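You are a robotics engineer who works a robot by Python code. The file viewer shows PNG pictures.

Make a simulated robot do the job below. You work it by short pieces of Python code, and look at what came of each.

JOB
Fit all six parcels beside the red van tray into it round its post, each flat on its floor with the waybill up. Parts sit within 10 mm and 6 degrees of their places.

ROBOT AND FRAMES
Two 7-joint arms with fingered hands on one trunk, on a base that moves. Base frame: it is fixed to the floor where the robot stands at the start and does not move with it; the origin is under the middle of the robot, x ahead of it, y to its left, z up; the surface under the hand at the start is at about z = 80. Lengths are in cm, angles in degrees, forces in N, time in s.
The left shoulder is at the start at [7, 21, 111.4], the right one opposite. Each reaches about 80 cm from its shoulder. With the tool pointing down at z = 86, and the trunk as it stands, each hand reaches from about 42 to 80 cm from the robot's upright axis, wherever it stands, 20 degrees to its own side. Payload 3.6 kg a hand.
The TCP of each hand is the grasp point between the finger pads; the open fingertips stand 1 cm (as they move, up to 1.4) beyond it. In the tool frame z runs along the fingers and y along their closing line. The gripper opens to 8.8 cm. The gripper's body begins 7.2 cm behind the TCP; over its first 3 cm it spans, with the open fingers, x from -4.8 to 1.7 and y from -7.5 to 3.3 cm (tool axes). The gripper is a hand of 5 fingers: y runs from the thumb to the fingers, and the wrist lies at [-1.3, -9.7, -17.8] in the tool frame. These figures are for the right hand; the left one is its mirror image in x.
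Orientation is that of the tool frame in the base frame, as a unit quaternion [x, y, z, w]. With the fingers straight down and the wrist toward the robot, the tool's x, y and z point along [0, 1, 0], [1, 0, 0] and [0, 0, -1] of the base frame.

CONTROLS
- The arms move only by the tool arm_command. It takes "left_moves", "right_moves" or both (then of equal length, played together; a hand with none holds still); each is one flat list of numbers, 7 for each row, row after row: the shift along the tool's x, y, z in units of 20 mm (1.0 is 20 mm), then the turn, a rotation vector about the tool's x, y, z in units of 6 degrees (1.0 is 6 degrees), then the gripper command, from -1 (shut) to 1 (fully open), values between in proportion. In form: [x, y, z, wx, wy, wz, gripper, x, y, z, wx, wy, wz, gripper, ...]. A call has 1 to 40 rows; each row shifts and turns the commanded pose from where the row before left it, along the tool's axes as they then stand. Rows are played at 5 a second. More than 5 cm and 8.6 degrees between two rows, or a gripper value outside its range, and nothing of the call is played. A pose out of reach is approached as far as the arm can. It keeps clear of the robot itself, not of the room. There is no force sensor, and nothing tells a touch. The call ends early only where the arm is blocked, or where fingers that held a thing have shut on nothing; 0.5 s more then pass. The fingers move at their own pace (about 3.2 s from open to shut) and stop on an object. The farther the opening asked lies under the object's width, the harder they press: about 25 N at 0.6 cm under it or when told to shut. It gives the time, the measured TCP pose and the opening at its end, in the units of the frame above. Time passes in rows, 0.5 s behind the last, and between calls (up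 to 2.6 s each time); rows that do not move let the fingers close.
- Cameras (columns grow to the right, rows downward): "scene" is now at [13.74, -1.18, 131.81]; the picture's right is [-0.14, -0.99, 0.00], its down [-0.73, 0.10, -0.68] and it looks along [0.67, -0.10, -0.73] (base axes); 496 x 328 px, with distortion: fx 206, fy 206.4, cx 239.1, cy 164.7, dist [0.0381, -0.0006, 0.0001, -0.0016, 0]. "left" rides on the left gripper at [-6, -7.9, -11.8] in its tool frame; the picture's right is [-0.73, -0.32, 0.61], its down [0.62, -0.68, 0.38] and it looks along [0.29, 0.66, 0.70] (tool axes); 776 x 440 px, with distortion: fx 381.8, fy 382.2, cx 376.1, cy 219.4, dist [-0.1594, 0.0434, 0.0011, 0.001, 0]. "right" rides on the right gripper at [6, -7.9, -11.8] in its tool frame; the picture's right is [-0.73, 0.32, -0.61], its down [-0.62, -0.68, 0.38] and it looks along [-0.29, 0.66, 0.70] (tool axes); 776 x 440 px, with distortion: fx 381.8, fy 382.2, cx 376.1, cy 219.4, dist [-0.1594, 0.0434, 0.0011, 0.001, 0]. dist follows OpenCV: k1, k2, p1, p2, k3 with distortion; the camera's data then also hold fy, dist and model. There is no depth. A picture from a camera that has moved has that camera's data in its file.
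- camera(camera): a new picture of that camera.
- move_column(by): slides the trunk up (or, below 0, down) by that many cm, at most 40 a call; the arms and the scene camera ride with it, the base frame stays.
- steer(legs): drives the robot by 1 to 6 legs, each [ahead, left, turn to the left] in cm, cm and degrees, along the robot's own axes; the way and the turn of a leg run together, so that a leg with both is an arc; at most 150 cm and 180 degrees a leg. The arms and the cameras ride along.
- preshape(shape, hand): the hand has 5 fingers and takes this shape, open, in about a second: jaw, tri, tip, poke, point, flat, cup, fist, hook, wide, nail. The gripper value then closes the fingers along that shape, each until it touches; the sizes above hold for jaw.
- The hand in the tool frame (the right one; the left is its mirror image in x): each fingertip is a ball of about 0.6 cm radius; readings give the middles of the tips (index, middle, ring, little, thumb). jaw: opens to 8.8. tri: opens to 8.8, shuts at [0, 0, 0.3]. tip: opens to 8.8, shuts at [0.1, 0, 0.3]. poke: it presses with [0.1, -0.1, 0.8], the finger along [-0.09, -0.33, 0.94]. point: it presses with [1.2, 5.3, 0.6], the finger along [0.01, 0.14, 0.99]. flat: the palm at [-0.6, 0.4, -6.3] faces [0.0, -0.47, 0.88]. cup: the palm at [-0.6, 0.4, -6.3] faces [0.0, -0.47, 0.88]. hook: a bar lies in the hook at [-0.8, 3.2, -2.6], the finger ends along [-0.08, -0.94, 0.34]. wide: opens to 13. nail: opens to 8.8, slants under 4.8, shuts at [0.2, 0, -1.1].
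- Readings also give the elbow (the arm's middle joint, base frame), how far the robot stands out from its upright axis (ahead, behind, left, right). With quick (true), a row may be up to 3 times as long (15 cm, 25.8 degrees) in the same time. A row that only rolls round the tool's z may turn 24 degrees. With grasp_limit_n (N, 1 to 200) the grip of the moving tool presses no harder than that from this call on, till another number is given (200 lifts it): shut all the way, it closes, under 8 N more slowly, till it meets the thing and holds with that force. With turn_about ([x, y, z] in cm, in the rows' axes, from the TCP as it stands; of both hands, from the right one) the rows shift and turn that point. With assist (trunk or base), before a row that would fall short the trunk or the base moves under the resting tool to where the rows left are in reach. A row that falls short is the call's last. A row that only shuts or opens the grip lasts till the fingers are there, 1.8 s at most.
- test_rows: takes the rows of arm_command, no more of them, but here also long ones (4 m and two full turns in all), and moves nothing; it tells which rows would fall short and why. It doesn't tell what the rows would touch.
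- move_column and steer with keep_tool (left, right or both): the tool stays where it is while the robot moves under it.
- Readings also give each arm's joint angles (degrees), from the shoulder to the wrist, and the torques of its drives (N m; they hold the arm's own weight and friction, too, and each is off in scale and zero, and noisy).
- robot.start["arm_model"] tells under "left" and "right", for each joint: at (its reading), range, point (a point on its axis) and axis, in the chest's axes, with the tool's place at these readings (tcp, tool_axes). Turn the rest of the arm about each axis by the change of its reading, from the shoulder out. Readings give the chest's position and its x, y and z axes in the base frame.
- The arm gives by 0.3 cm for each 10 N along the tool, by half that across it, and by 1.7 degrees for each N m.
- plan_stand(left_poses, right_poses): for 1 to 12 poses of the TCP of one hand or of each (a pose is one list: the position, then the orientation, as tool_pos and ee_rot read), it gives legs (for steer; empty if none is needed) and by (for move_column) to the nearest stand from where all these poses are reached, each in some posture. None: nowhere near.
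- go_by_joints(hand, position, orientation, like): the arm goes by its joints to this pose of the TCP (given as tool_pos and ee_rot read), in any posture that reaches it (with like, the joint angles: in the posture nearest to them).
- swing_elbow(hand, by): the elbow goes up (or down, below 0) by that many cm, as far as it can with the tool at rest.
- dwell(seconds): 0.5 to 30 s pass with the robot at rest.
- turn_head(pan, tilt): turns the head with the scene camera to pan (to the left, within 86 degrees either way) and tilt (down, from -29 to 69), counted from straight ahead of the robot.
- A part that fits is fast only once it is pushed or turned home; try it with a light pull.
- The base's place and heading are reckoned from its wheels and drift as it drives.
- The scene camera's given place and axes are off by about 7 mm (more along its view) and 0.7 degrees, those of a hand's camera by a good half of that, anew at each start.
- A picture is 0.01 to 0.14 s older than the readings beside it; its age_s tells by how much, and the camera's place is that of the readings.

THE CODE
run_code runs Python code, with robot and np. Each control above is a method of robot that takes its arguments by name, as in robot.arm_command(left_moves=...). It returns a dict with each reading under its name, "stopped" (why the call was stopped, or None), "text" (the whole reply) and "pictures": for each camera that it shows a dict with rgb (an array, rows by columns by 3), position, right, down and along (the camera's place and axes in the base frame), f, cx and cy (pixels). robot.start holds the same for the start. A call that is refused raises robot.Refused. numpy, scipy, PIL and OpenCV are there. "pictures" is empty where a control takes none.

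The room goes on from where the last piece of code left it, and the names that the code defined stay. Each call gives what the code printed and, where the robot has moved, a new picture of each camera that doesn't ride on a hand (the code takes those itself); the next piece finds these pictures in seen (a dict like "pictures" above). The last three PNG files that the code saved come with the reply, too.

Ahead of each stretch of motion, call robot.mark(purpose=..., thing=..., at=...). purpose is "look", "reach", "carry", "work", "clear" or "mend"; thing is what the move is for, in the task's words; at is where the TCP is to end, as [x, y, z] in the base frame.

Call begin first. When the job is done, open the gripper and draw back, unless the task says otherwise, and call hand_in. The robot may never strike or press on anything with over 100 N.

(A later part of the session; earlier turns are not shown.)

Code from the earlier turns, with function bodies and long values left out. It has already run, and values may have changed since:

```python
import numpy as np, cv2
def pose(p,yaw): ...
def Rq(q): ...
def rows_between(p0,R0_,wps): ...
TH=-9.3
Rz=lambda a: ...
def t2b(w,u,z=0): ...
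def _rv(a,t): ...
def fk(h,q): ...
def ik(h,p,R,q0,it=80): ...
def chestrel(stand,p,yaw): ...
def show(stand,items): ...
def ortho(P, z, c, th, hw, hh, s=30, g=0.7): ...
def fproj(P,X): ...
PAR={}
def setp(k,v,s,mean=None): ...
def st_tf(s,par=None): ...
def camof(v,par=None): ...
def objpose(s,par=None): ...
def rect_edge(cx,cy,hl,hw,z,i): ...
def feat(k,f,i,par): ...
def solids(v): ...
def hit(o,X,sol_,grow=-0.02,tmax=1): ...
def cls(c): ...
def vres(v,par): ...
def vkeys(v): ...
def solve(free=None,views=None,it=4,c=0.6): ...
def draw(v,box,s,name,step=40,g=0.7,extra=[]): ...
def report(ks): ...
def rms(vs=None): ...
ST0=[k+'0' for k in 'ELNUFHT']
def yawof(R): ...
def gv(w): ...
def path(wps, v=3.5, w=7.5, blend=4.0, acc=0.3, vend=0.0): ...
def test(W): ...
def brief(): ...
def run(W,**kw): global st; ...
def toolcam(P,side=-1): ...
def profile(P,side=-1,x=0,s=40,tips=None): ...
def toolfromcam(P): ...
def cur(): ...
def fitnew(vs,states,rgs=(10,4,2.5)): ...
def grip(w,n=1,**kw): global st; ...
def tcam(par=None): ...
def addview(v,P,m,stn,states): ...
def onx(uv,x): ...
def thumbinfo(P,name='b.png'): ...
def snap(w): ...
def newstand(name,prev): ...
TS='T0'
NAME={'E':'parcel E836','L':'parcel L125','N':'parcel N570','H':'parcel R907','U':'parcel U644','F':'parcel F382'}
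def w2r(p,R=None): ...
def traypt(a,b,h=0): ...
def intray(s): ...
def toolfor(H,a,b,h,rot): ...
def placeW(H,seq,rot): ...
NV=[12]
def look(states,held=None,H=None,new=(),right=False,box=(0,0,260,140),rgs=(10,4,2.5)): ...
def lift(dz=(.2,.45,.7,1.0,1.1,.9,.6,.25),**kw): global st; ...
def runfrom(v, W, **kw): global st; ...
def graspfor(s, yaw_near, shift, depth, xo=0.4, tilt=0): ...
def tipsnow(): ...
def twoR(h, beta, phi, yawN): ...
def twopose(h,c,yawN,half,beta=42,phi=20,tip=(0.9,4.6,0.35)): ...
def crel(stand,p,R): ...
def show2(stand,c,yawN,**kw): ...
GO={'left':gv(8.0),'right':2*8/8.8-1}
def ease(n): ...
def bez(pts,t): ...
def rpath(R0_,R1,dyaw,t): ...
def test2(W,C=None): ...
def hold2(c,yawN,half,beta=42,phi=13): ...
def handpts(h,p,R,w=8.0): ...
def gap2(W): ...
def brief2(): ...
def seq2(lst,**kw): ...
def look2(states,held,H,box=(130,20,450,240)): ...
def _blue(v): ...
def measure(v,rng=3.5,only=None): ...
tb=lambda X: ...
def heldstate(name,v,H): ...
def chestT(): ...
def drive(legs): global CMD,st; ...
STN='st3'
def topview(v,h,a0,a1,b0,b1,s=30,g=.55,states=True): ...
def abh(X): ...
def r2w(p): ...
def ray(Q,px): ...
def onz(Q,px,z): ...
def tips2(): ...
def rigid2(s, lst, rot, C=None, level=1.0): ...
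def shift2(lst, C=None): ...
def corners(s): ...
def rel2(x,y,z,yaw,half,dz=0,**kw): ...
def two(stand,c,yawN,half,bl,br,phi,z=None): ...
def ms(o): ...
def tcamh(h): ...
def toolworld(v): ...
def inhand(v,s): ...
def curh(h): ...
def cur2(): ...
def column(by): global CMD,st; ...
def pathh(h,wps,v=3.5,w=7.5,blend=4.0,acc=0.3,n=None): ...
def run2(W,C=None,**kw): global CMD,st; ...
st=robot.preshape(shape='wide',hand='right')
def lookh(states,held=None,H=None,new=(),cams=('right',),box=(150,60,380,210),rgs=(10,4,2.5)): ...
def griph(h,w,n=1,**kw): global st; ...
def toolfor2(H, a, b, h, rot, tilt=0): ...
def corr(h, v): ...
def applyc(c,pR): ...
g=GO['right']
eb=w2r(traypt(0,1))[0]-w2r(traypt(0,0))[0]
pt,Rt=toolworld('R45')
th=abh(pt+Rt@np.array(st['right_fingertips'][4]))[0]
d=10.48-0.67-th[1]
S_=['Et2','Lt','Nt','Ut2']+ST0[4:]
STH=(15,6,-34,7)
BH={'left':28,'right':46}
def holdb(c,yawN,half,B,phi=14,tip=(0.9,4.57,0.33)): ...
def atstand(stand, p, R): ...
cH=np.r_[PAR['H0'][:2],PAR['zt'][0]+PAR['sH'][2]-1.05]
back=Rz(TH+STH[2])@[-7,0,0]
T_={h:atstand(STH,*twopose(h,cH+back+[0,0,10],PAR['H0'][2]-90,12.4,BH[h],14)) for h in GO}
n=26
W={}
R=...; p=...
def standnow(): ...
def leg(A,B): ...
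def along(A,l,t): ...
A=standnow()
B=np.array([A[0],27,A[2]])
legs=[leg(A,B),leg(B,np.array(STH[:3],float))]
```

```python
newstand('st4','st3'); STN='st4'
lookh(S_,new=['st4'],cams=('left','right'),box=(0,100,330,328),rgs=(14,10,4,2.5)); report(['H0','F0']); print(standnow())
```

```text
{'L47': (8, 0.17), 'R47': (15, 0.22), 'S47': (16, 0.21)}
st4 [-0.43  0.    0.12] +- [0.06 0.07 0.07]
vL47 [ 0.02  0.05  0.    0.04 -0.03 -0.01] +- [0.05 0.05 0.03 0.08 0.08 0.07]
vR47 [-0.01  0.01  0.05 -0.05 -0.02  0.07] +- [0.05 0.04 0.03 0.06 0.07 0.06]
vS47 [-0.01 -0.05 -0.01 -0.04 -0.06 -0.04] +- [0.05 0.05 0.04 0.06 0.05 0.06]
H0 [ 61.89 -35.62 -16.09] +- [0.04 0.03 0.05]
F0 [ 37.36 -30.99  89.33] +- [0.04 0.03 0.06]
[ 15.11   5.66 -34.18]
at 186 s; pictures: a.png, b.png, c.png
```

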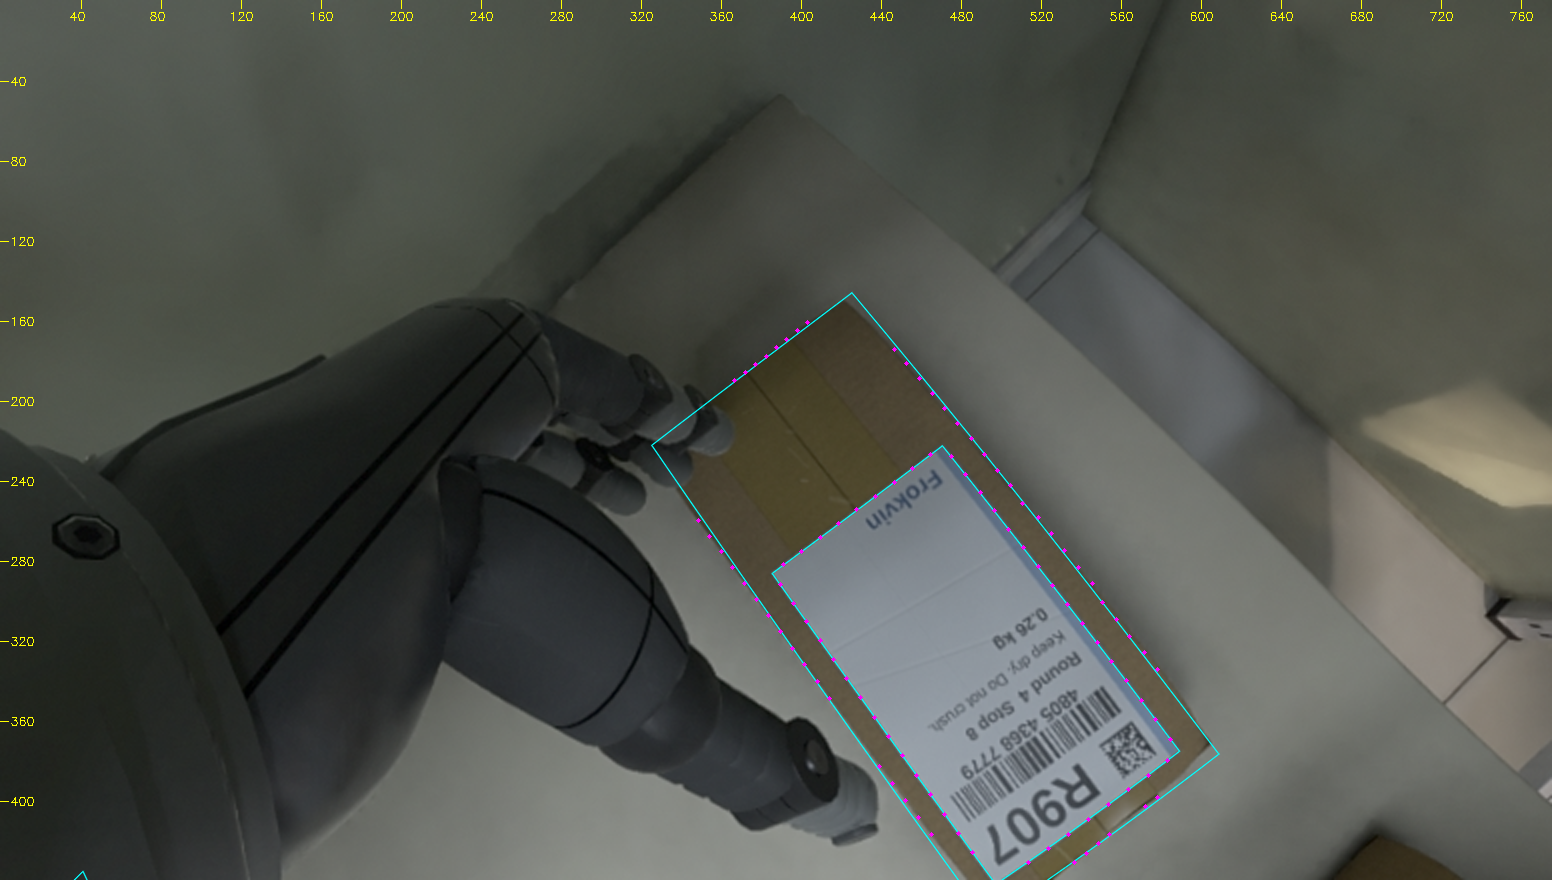

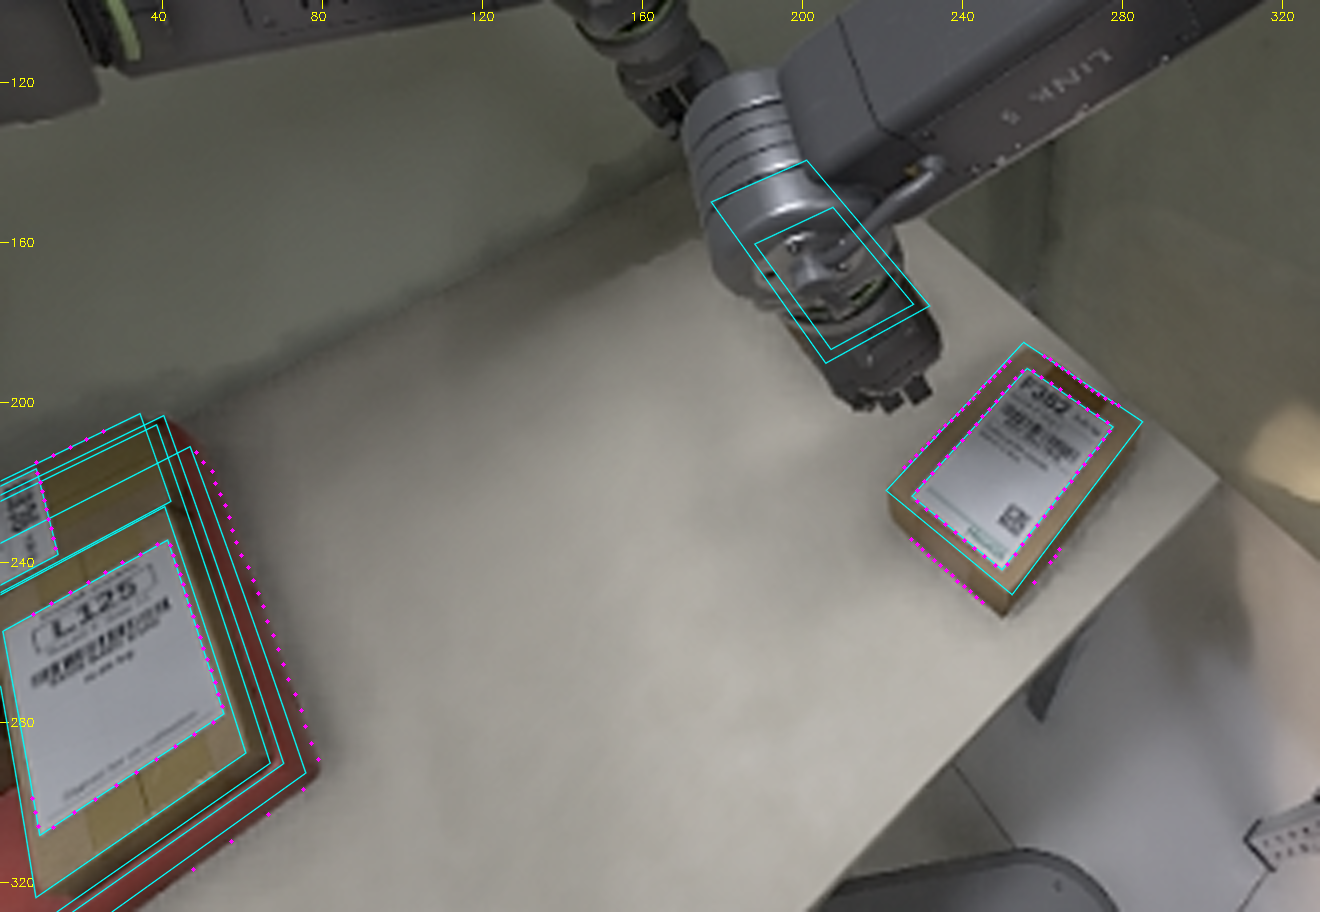

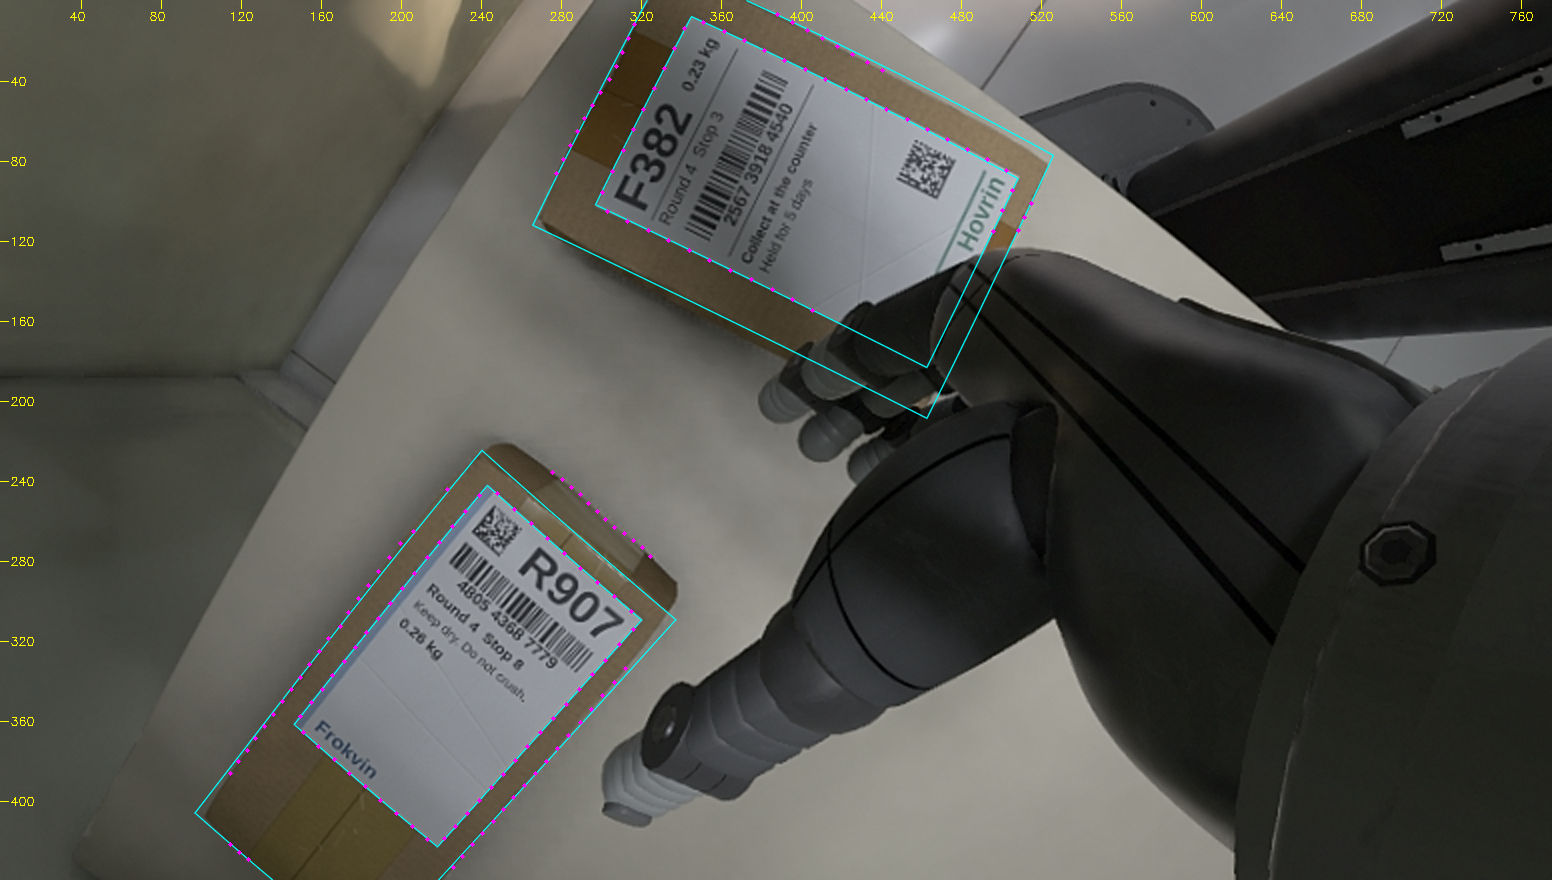

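```python
CC={'left':corr('left','L47'),'right':corr('right','R47')}; print({h:CC[h][0] for h in CC})
def holdc(c,yawN,half,B,**kw): E_=holdb(c,yawN,half,B,**kw); return {h:applyc(CC[h],E_[h]) for h in E_}
cH=np.r_[PAR['H0'][:2],PAR['zt'][0]+PAR['sH'][2]-1.1]; yH=PAR['H0'][2]-90; hH=PAR['sH'][0]/2+.6
K=[holdc(cH+[0,0,3.5],yH,hH+1.3,BH),holdc(cH,yH,hH+.7,BH)]
W={h:pathh(h,[(*k[h],GO[h]) for k in K],n=9,blend=2.5) for h in GO}
if test2(W,CMD):
    run2(W); lookh(S_,cams=('left','right'),box=(100,100,330,260))
def tipsin(s,n=None):
    n=n or NV[0]; R,t=objpose(s); d=PAR['s'+s[0]]
    for h in GO:
        p,Rt=toolworld(h[0].upper()+str(n)); X=(p+np.array(st[h+'_fingertips'])@Rt.T-t)@R-[0,0,d[2]]; print(h,np.round(X,2).tolist())
tipsin('H0'); print(PAR['sH'])
```

```text
{'left': array([-0.15,  0.16,  0.2 ]), 'right': array([0.09, 0.05, 0.19])}
9 ['every row is in reach']
t 188.6 None
left [69.67, -38.03, 86.31] cmd [ 69.35 -37.97  86.5 ] dR [-0.16 -0.05  0.39] [[-0.43, 4.57, 0.38], [0.86, 4.51, 0.27], [2.35, 4.57, 0.09]] [82.9, 6.5, -109.4, 33.1, 104.5, -56.2, 53.7] [17.06, -0.16, 2.27, -1.02, 0.01, 0.34, 0.09]
right [54.02, -33.43, 87.21] cmd [ 54.07 -33.3   87.54] dR [ 0.1  -0.16 -0.05] [[0.54, 4.61, 0.34], [-0.88, 4.66, 0.36], [-2.31, 4.65, 0.02]] [96.6, 7.7, -121.4, 92.9, -101.4, 66.5, 61.3] [13.42, 0.97, 4.87, -1.06, -0.17, 0.05, -0.02]
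{'L48': (3, 0.14), 'R48': (8, 0.26), 'S48': (14, 0.25)}
vL48 [-0.11  0.04  0.02  0.02  0.07 -0.05] +- [0.04 0.04 0.06 0.08 0.08 0.08]
vR48 [ 0.01 -0.11  0.02 -0.09  0.04  0.05] +- [0.04 0.04 0.02 0.07 0.07 0.05]
vS48 [ 0.02 -0.04  0.   -0.06 -0.03 -0.06] +- [0.05 0.05 0.04 0.05 0.05 0.05]
left [[11.47, -1.3, -0.79], [11.48, -0.01, -0.98], [11.62, 1.46, -1.21], [12.28, 3.06, -0.09], [3.35, 0.23, 3.43]]
right [[-11.62, -1.42, -0.73], [-11.64, -0.05, -1.12], [-11.88, 1.39, -1.24], [-12.96, 2.87, -0.48], [-5.35, 0.74, 5.64]]
[20.45  9.51  4.64 -2.87  0.02]
at 189 s; pictures: scene, a.png, b.png, c.png
```

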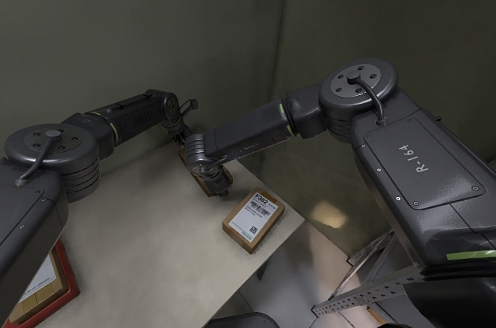

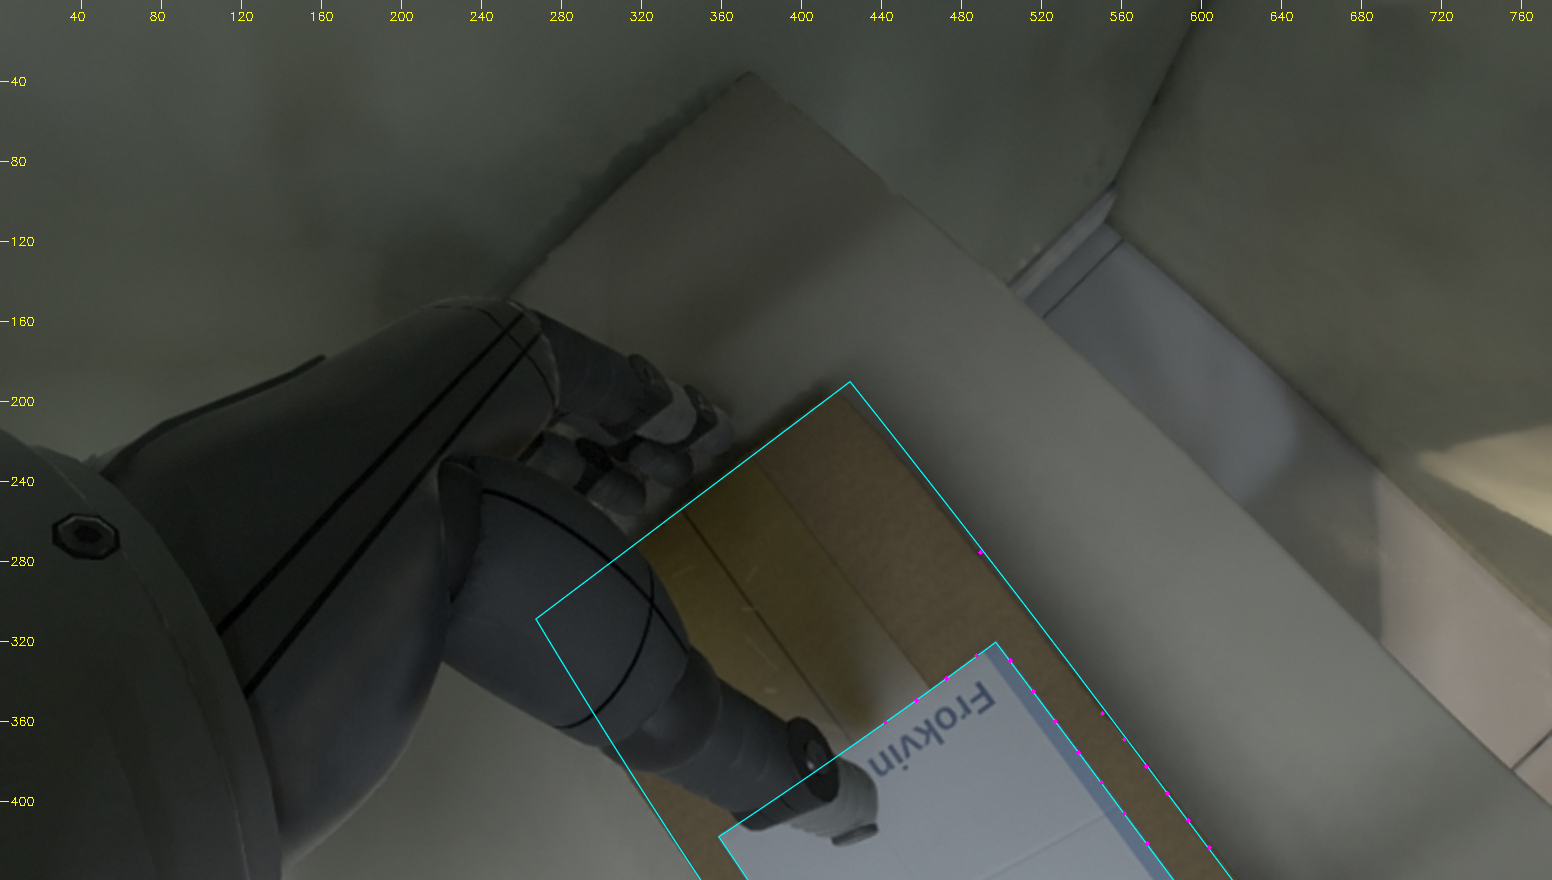

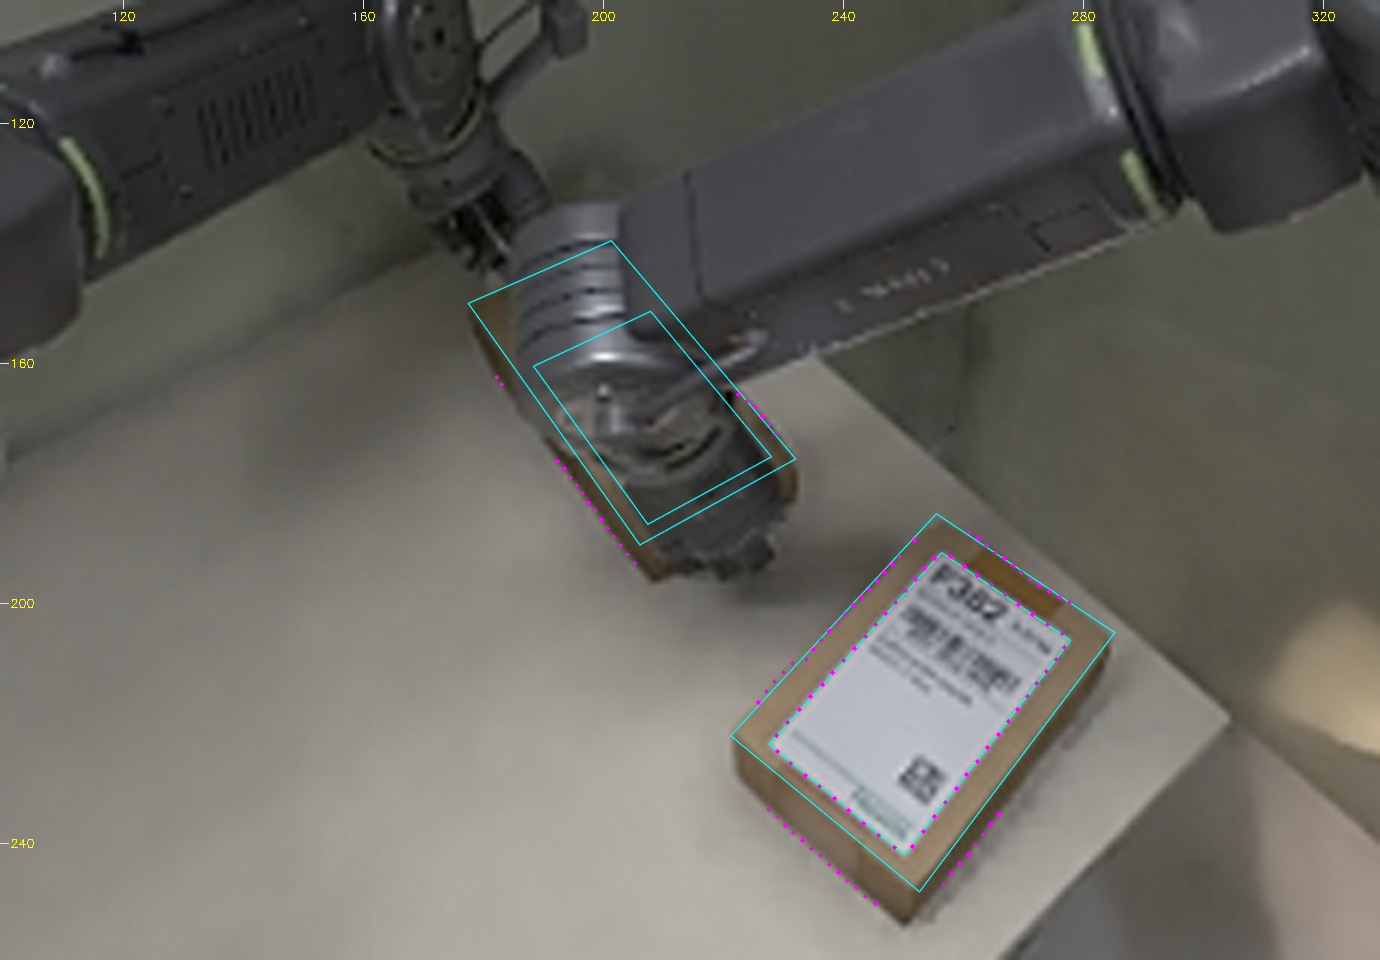

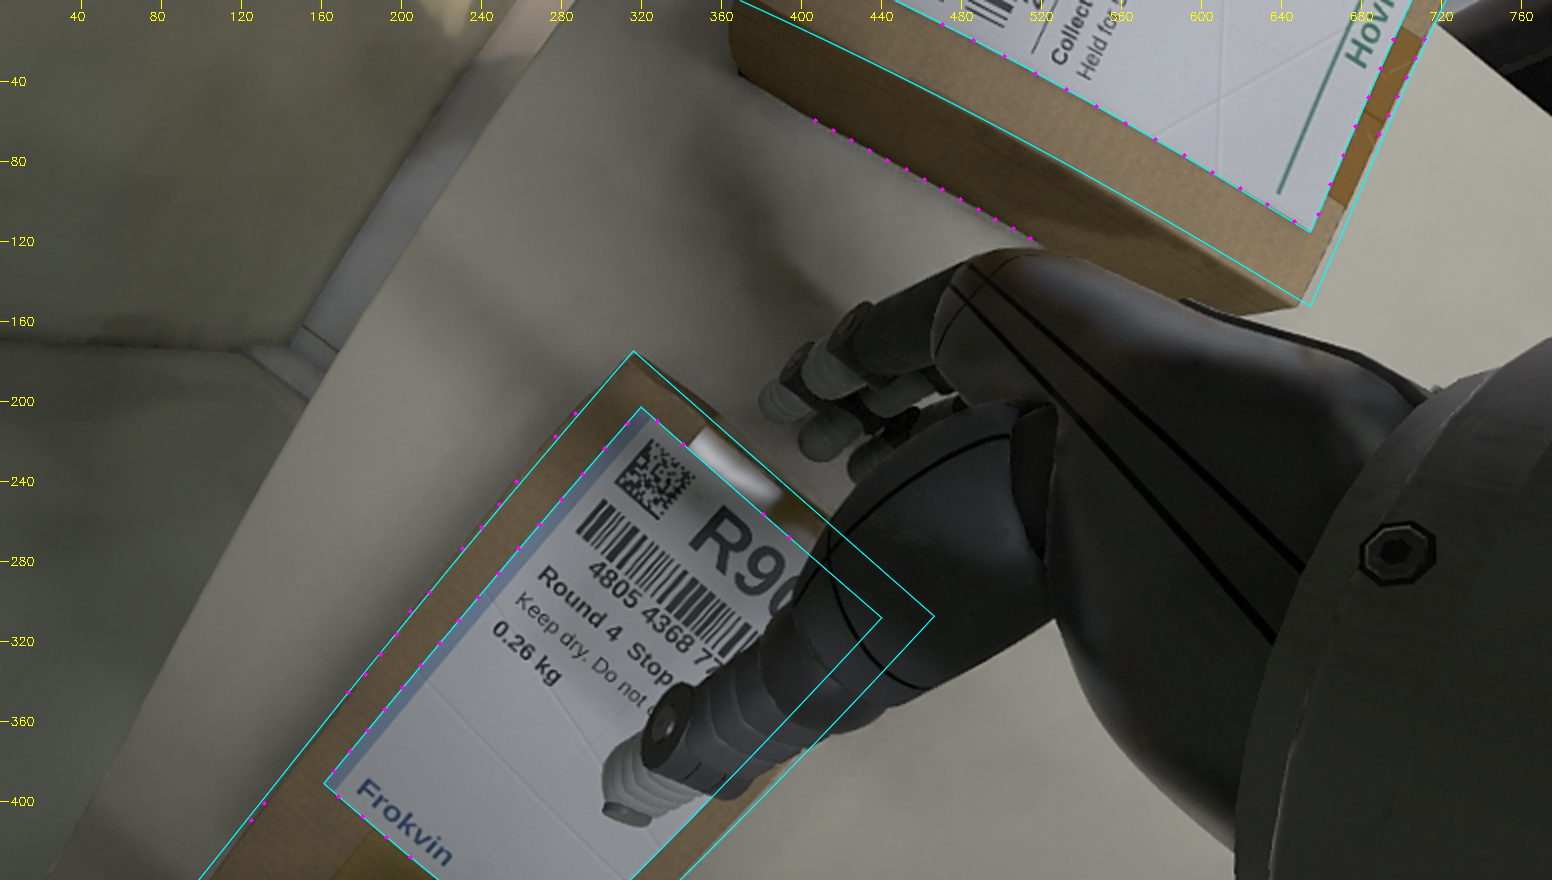

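```python
CC={'left':corr('left','L48'),'right':corr('right','R48')}
lst=[(0,.35),(0,0),(0,-.35),(0,-.65),(0,-.85),(.15,-.85),(.55,-.85),(1.2,-.85),(1.9,-.85),(2.4,-.85),(2.6,-.85)]
K=[holdc(cH+[0,0,z],yH,hH+d,BH) for z,d in lst]; W={h:[(*k[h],GO[h]) for k in K] for h in GO}
HH=inhand('L48','H0')
robot.mark(purpose='carry',thing=NAME['H'],at=[float(x) for x in holdb(traypt(19,5,3.5),TH,hH,BH)['left'][0]])
run2(W); S_=['Et2','Lt','Nt','Ut2','Hh1','F0','T0']
HH=lookh(S_,'Hh1',HH,cams=('left','right'),box=(100,100,330,260),rgs=(14,8,3.5)); intray('Hh1'); tipsin('Hh1')
```

```text
top centre in tool [ 0.6  -6.08  4.79] long axis [ 0.    0.88 -0.47] up [-0.24 -0.45 -0.86]
t 191.3 None
left [68.55, -37.74, 89.13] cmd [ 67.89 -37.56  89.08] dR [-0.95 -0.05  0.05] [[-0.53, 4.9, 0.2], [0.89, 4.78, 0.33], [2.28, 4.74, 0.01]] [87.9, 11.8, -110.6, 46.7, 100.9, -56.2, 63.2] [13.39, -5.94, 4.95, 3.56, 2.22, -0.98, -0.03]
right [54.97, -33.57, 89.71] cmd [ 55.63 -33.75  90.08] dR [-0.94 -0.29 -0.32] [[0.54, 4.61, 0.34], [-0.86, 4.72, 0.29], [-2.25, 4.57, 0.0]] [98.3, 7.2, -118.9, 90.6, -97.4, 69.2, 57.4] [19.09, 0.86, 8.14, -4.79, -2.52, -1.55, -0.15]
{'L49': (2, 0.1), 'R49': (6, 0.26), 'S49': (17, 0.22)}
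Hh1 [ 61.6  -35.56 -15.42  83.05  -2.26   1.41] +- [0.27 0.19 0.25 0.39 1.85 2.71]
vL49 [ 0.   -0.   -0.   -0.   -0.   -0.01] +- [0.05 0.05 0.06 0.09 0.09 0.09]
vR49 [ 0.01 -0.03 -0.02 -0.05  0.01 -0.03] +- [0.04 0.04 0.05 0.08 0.08 0.07]
vS49 [ 0.01 -0.04 -0.   -0.05 -0.03 -0.03] +- [0.05 0.05 0.04 0.05 0.05 0.04]
top centre in tool [ 0.54 -5.41  4.29] long axis [ 0.01  0.9  -0.44] up [-0.2  -0.42 -0.88]
Hh1 centre a,b,h 84.15 9.81 2.43 yaw -95.97 a [78.35 80.49 87.8  89.94] b [-0.85  0.14 19.49 20.47] h [2.87 2.5  2.37 1.99]
left [[11.05, -1.35, -0.55], [10.91, 0.03, -0.9], [11.03, 1.45, -0.88], [11.46, 3.07, 0.31], [2.54, 0.08, 3.42]]
right [[-10.38, -1.3, -1.56], [-10.48, 0.06, -1.89], [-10.56, 1.49, -1.87], [-11.67, 2.99, -1.14], [-4.12, 0.52, 4.93]]
at 191 s; pictures: scene, a.png, b.png, c.png
```

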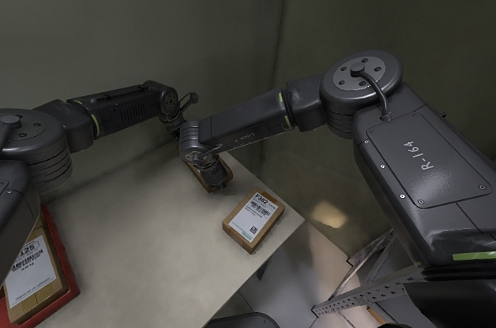

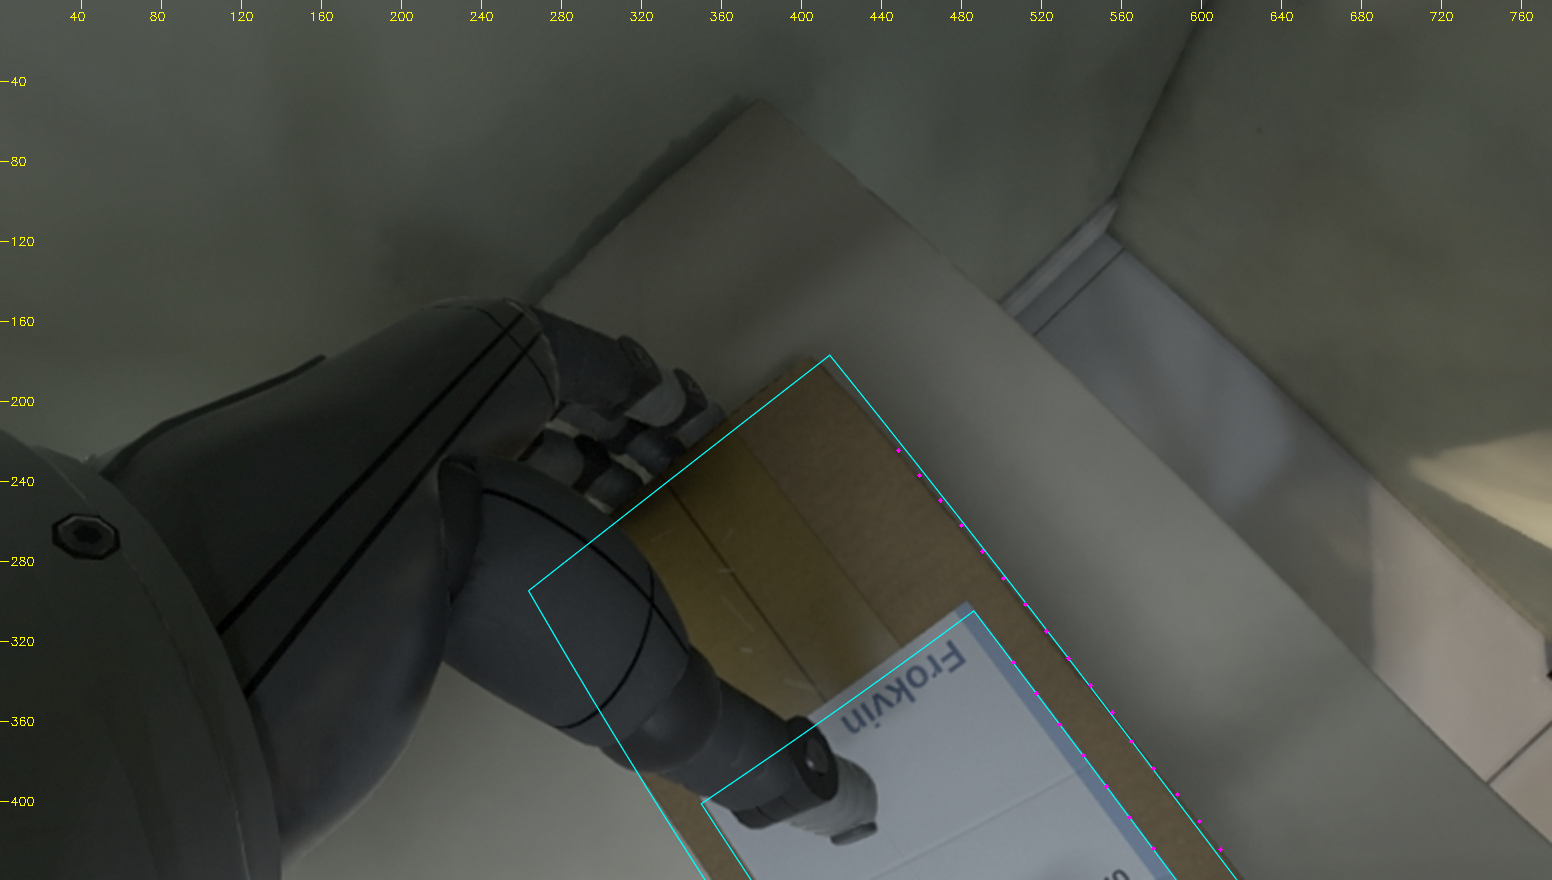

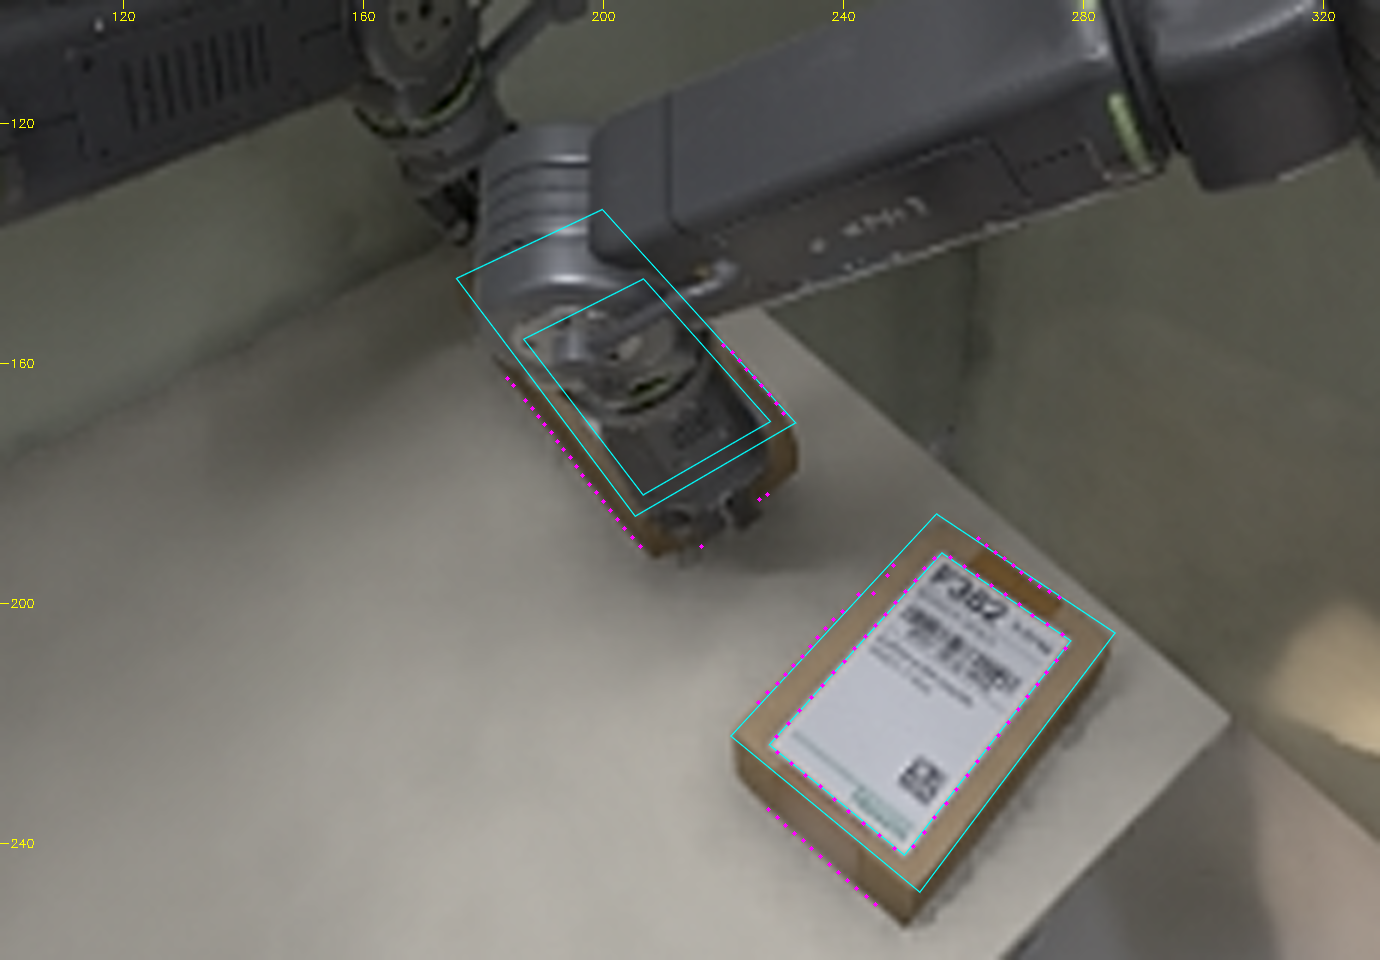

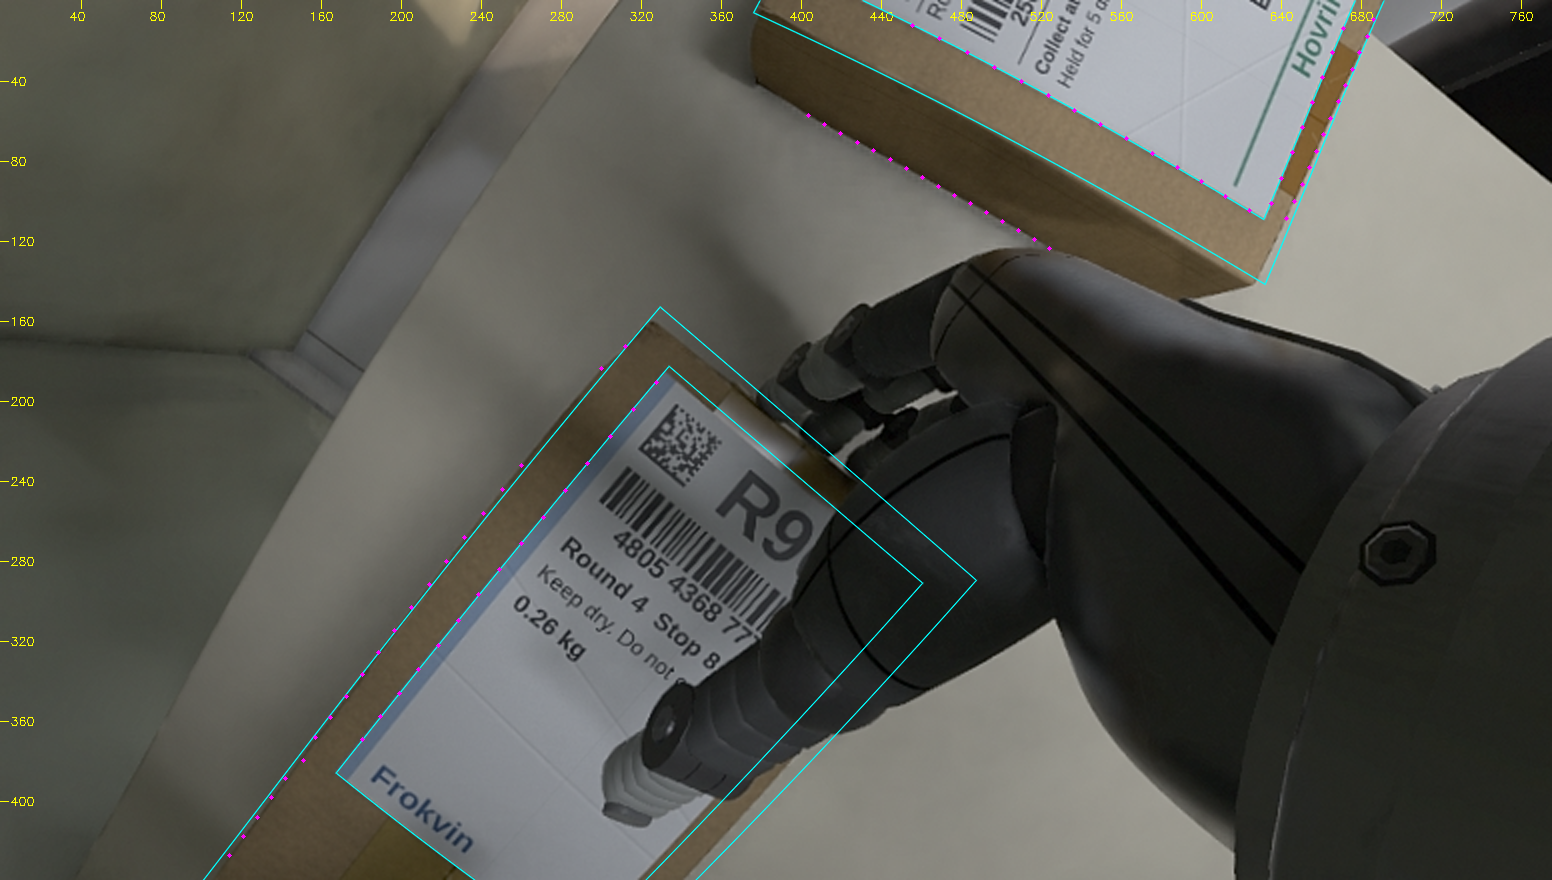

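```python
PAR['Hh1'][:]=[61.85,-35.62,-15.6,82.72,-1,0]
fitnew(['L49','R49','S49'],['Hh1','vL49','vR49','vS49'],(10,6,3.5)); HH=inhand('L49','Hh1'); tipsin('Hh1')
draw('L49',(200,100,600,440),3,'a.png'); draw('R49',(100,100,500,440),3,'c.png')
STP=(11,24,12,7)
def rigidto(s,targets,C=None):
    # targets: reported-frame poses (t,R) of the held parcel's bottom centre
    C=C or CMD; Ro,to=objpose(s); to_r,Ro_r=w2r(to,Ro); return {h:[(t+R@Ro_r.T@(C[h][0]-to_r),R@Ro_r.T@C[h][1],GO[h]) for t,R in targets] for h in C}
Ro,to=objpose('Hh1'); t0,R0_=w2r(to,Ro); t1,R1=atstand(STP,traypt(18.5,3.0,9.5),Rz(PAR[TS][2]))
dy=(np.degrees(np.arctan2(R1[1,0],R1[0,0])-np.arctan2(R0_[1,0],R0_[0,0]))+180)%360-180; print(t0,t1,dy)
W=rigidto('Hh1',[(bez([t0,t0+[0,0,6],t1],t),Rz(dy*t)@R0_) for t in ease(14)])
print(test2(W,CMD)); print(np.round([tb(r2w(p+R@[-2.3,4.6,0])[0]) for p,R,g in W['right']],1))
```

```text
{'L49': (3, 0.1), 'R49': (8, 0.25), 'S49': (16, 0.22)}
Hh1 [ 61.76 -35.63 -15.4   82.87  -2.2    1.38] +- [0.13 0.08 0.15 0.12 0.48 1.33]
vL49 [ 0.04  0.03 -0.02  0.02 -0.03 -0.  ] +- [0.04 0.04 0.06 0.09 0.08 0.08]
vR49 [-0.01 -0.02 -0.04 -0.05  0.01 -0.03] +- [0.04 0.04 0.05 0.08 0.08 0.07]
vS49 [ 0.01 -0.04  0.   -0.05 -0.03 -0.03] +- [0.05 0.05 0.04 0.05 0.05 0.04]
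top centre in tool [ 0.58 -5.12  4.35] long axis [ 0.01  0.9  -0.44] up [-0.2  -0.43 -0.88]
left [[10.81, -1.35, -0.38], [10.66, 0.03, -0.73], [10.78, 1.45, -0.72], [11.21, 3.07, 0.48], [2.29, 0.09, 3.59]]
right [[-10.54, -1.29, -1.35], [-10.64, 0.07, -1.69], [-10.72, 1.5, -1.67], [-11.83, 3.01, -0.94], [-4.28, 0.53, 5.13]]
[ 62.12 -35.74  82.87] [ 57.56 -27.79  90.12] 49.8873861224651
14 ['every row is in reach']
True
[[ 56.9 -22.8  86.7]
 [ 56.8 -23.2  87.3]
 [ 56.6 -23.7  88.1]
 [ 56.3 -24.1  88.8]
 [ 56.  -24.5  89.6]
 [ 55.7 -24.9  90.4]
 [ 55.3 -25.1  91.1]
 [ 54.9 -25.1  91.7]
 [ 54.4 -25.1  92.3]
 [ 54.  -24.9  92.7]
 [ 53.6 -24.6  93. ]
 [ 53.2 -24.3  93.3]
 [ 52.8 -24.   93.4]
 [ 52.6 -23.8  93.5]]
at 191 s; pictures: scene, a.png, c.png
```

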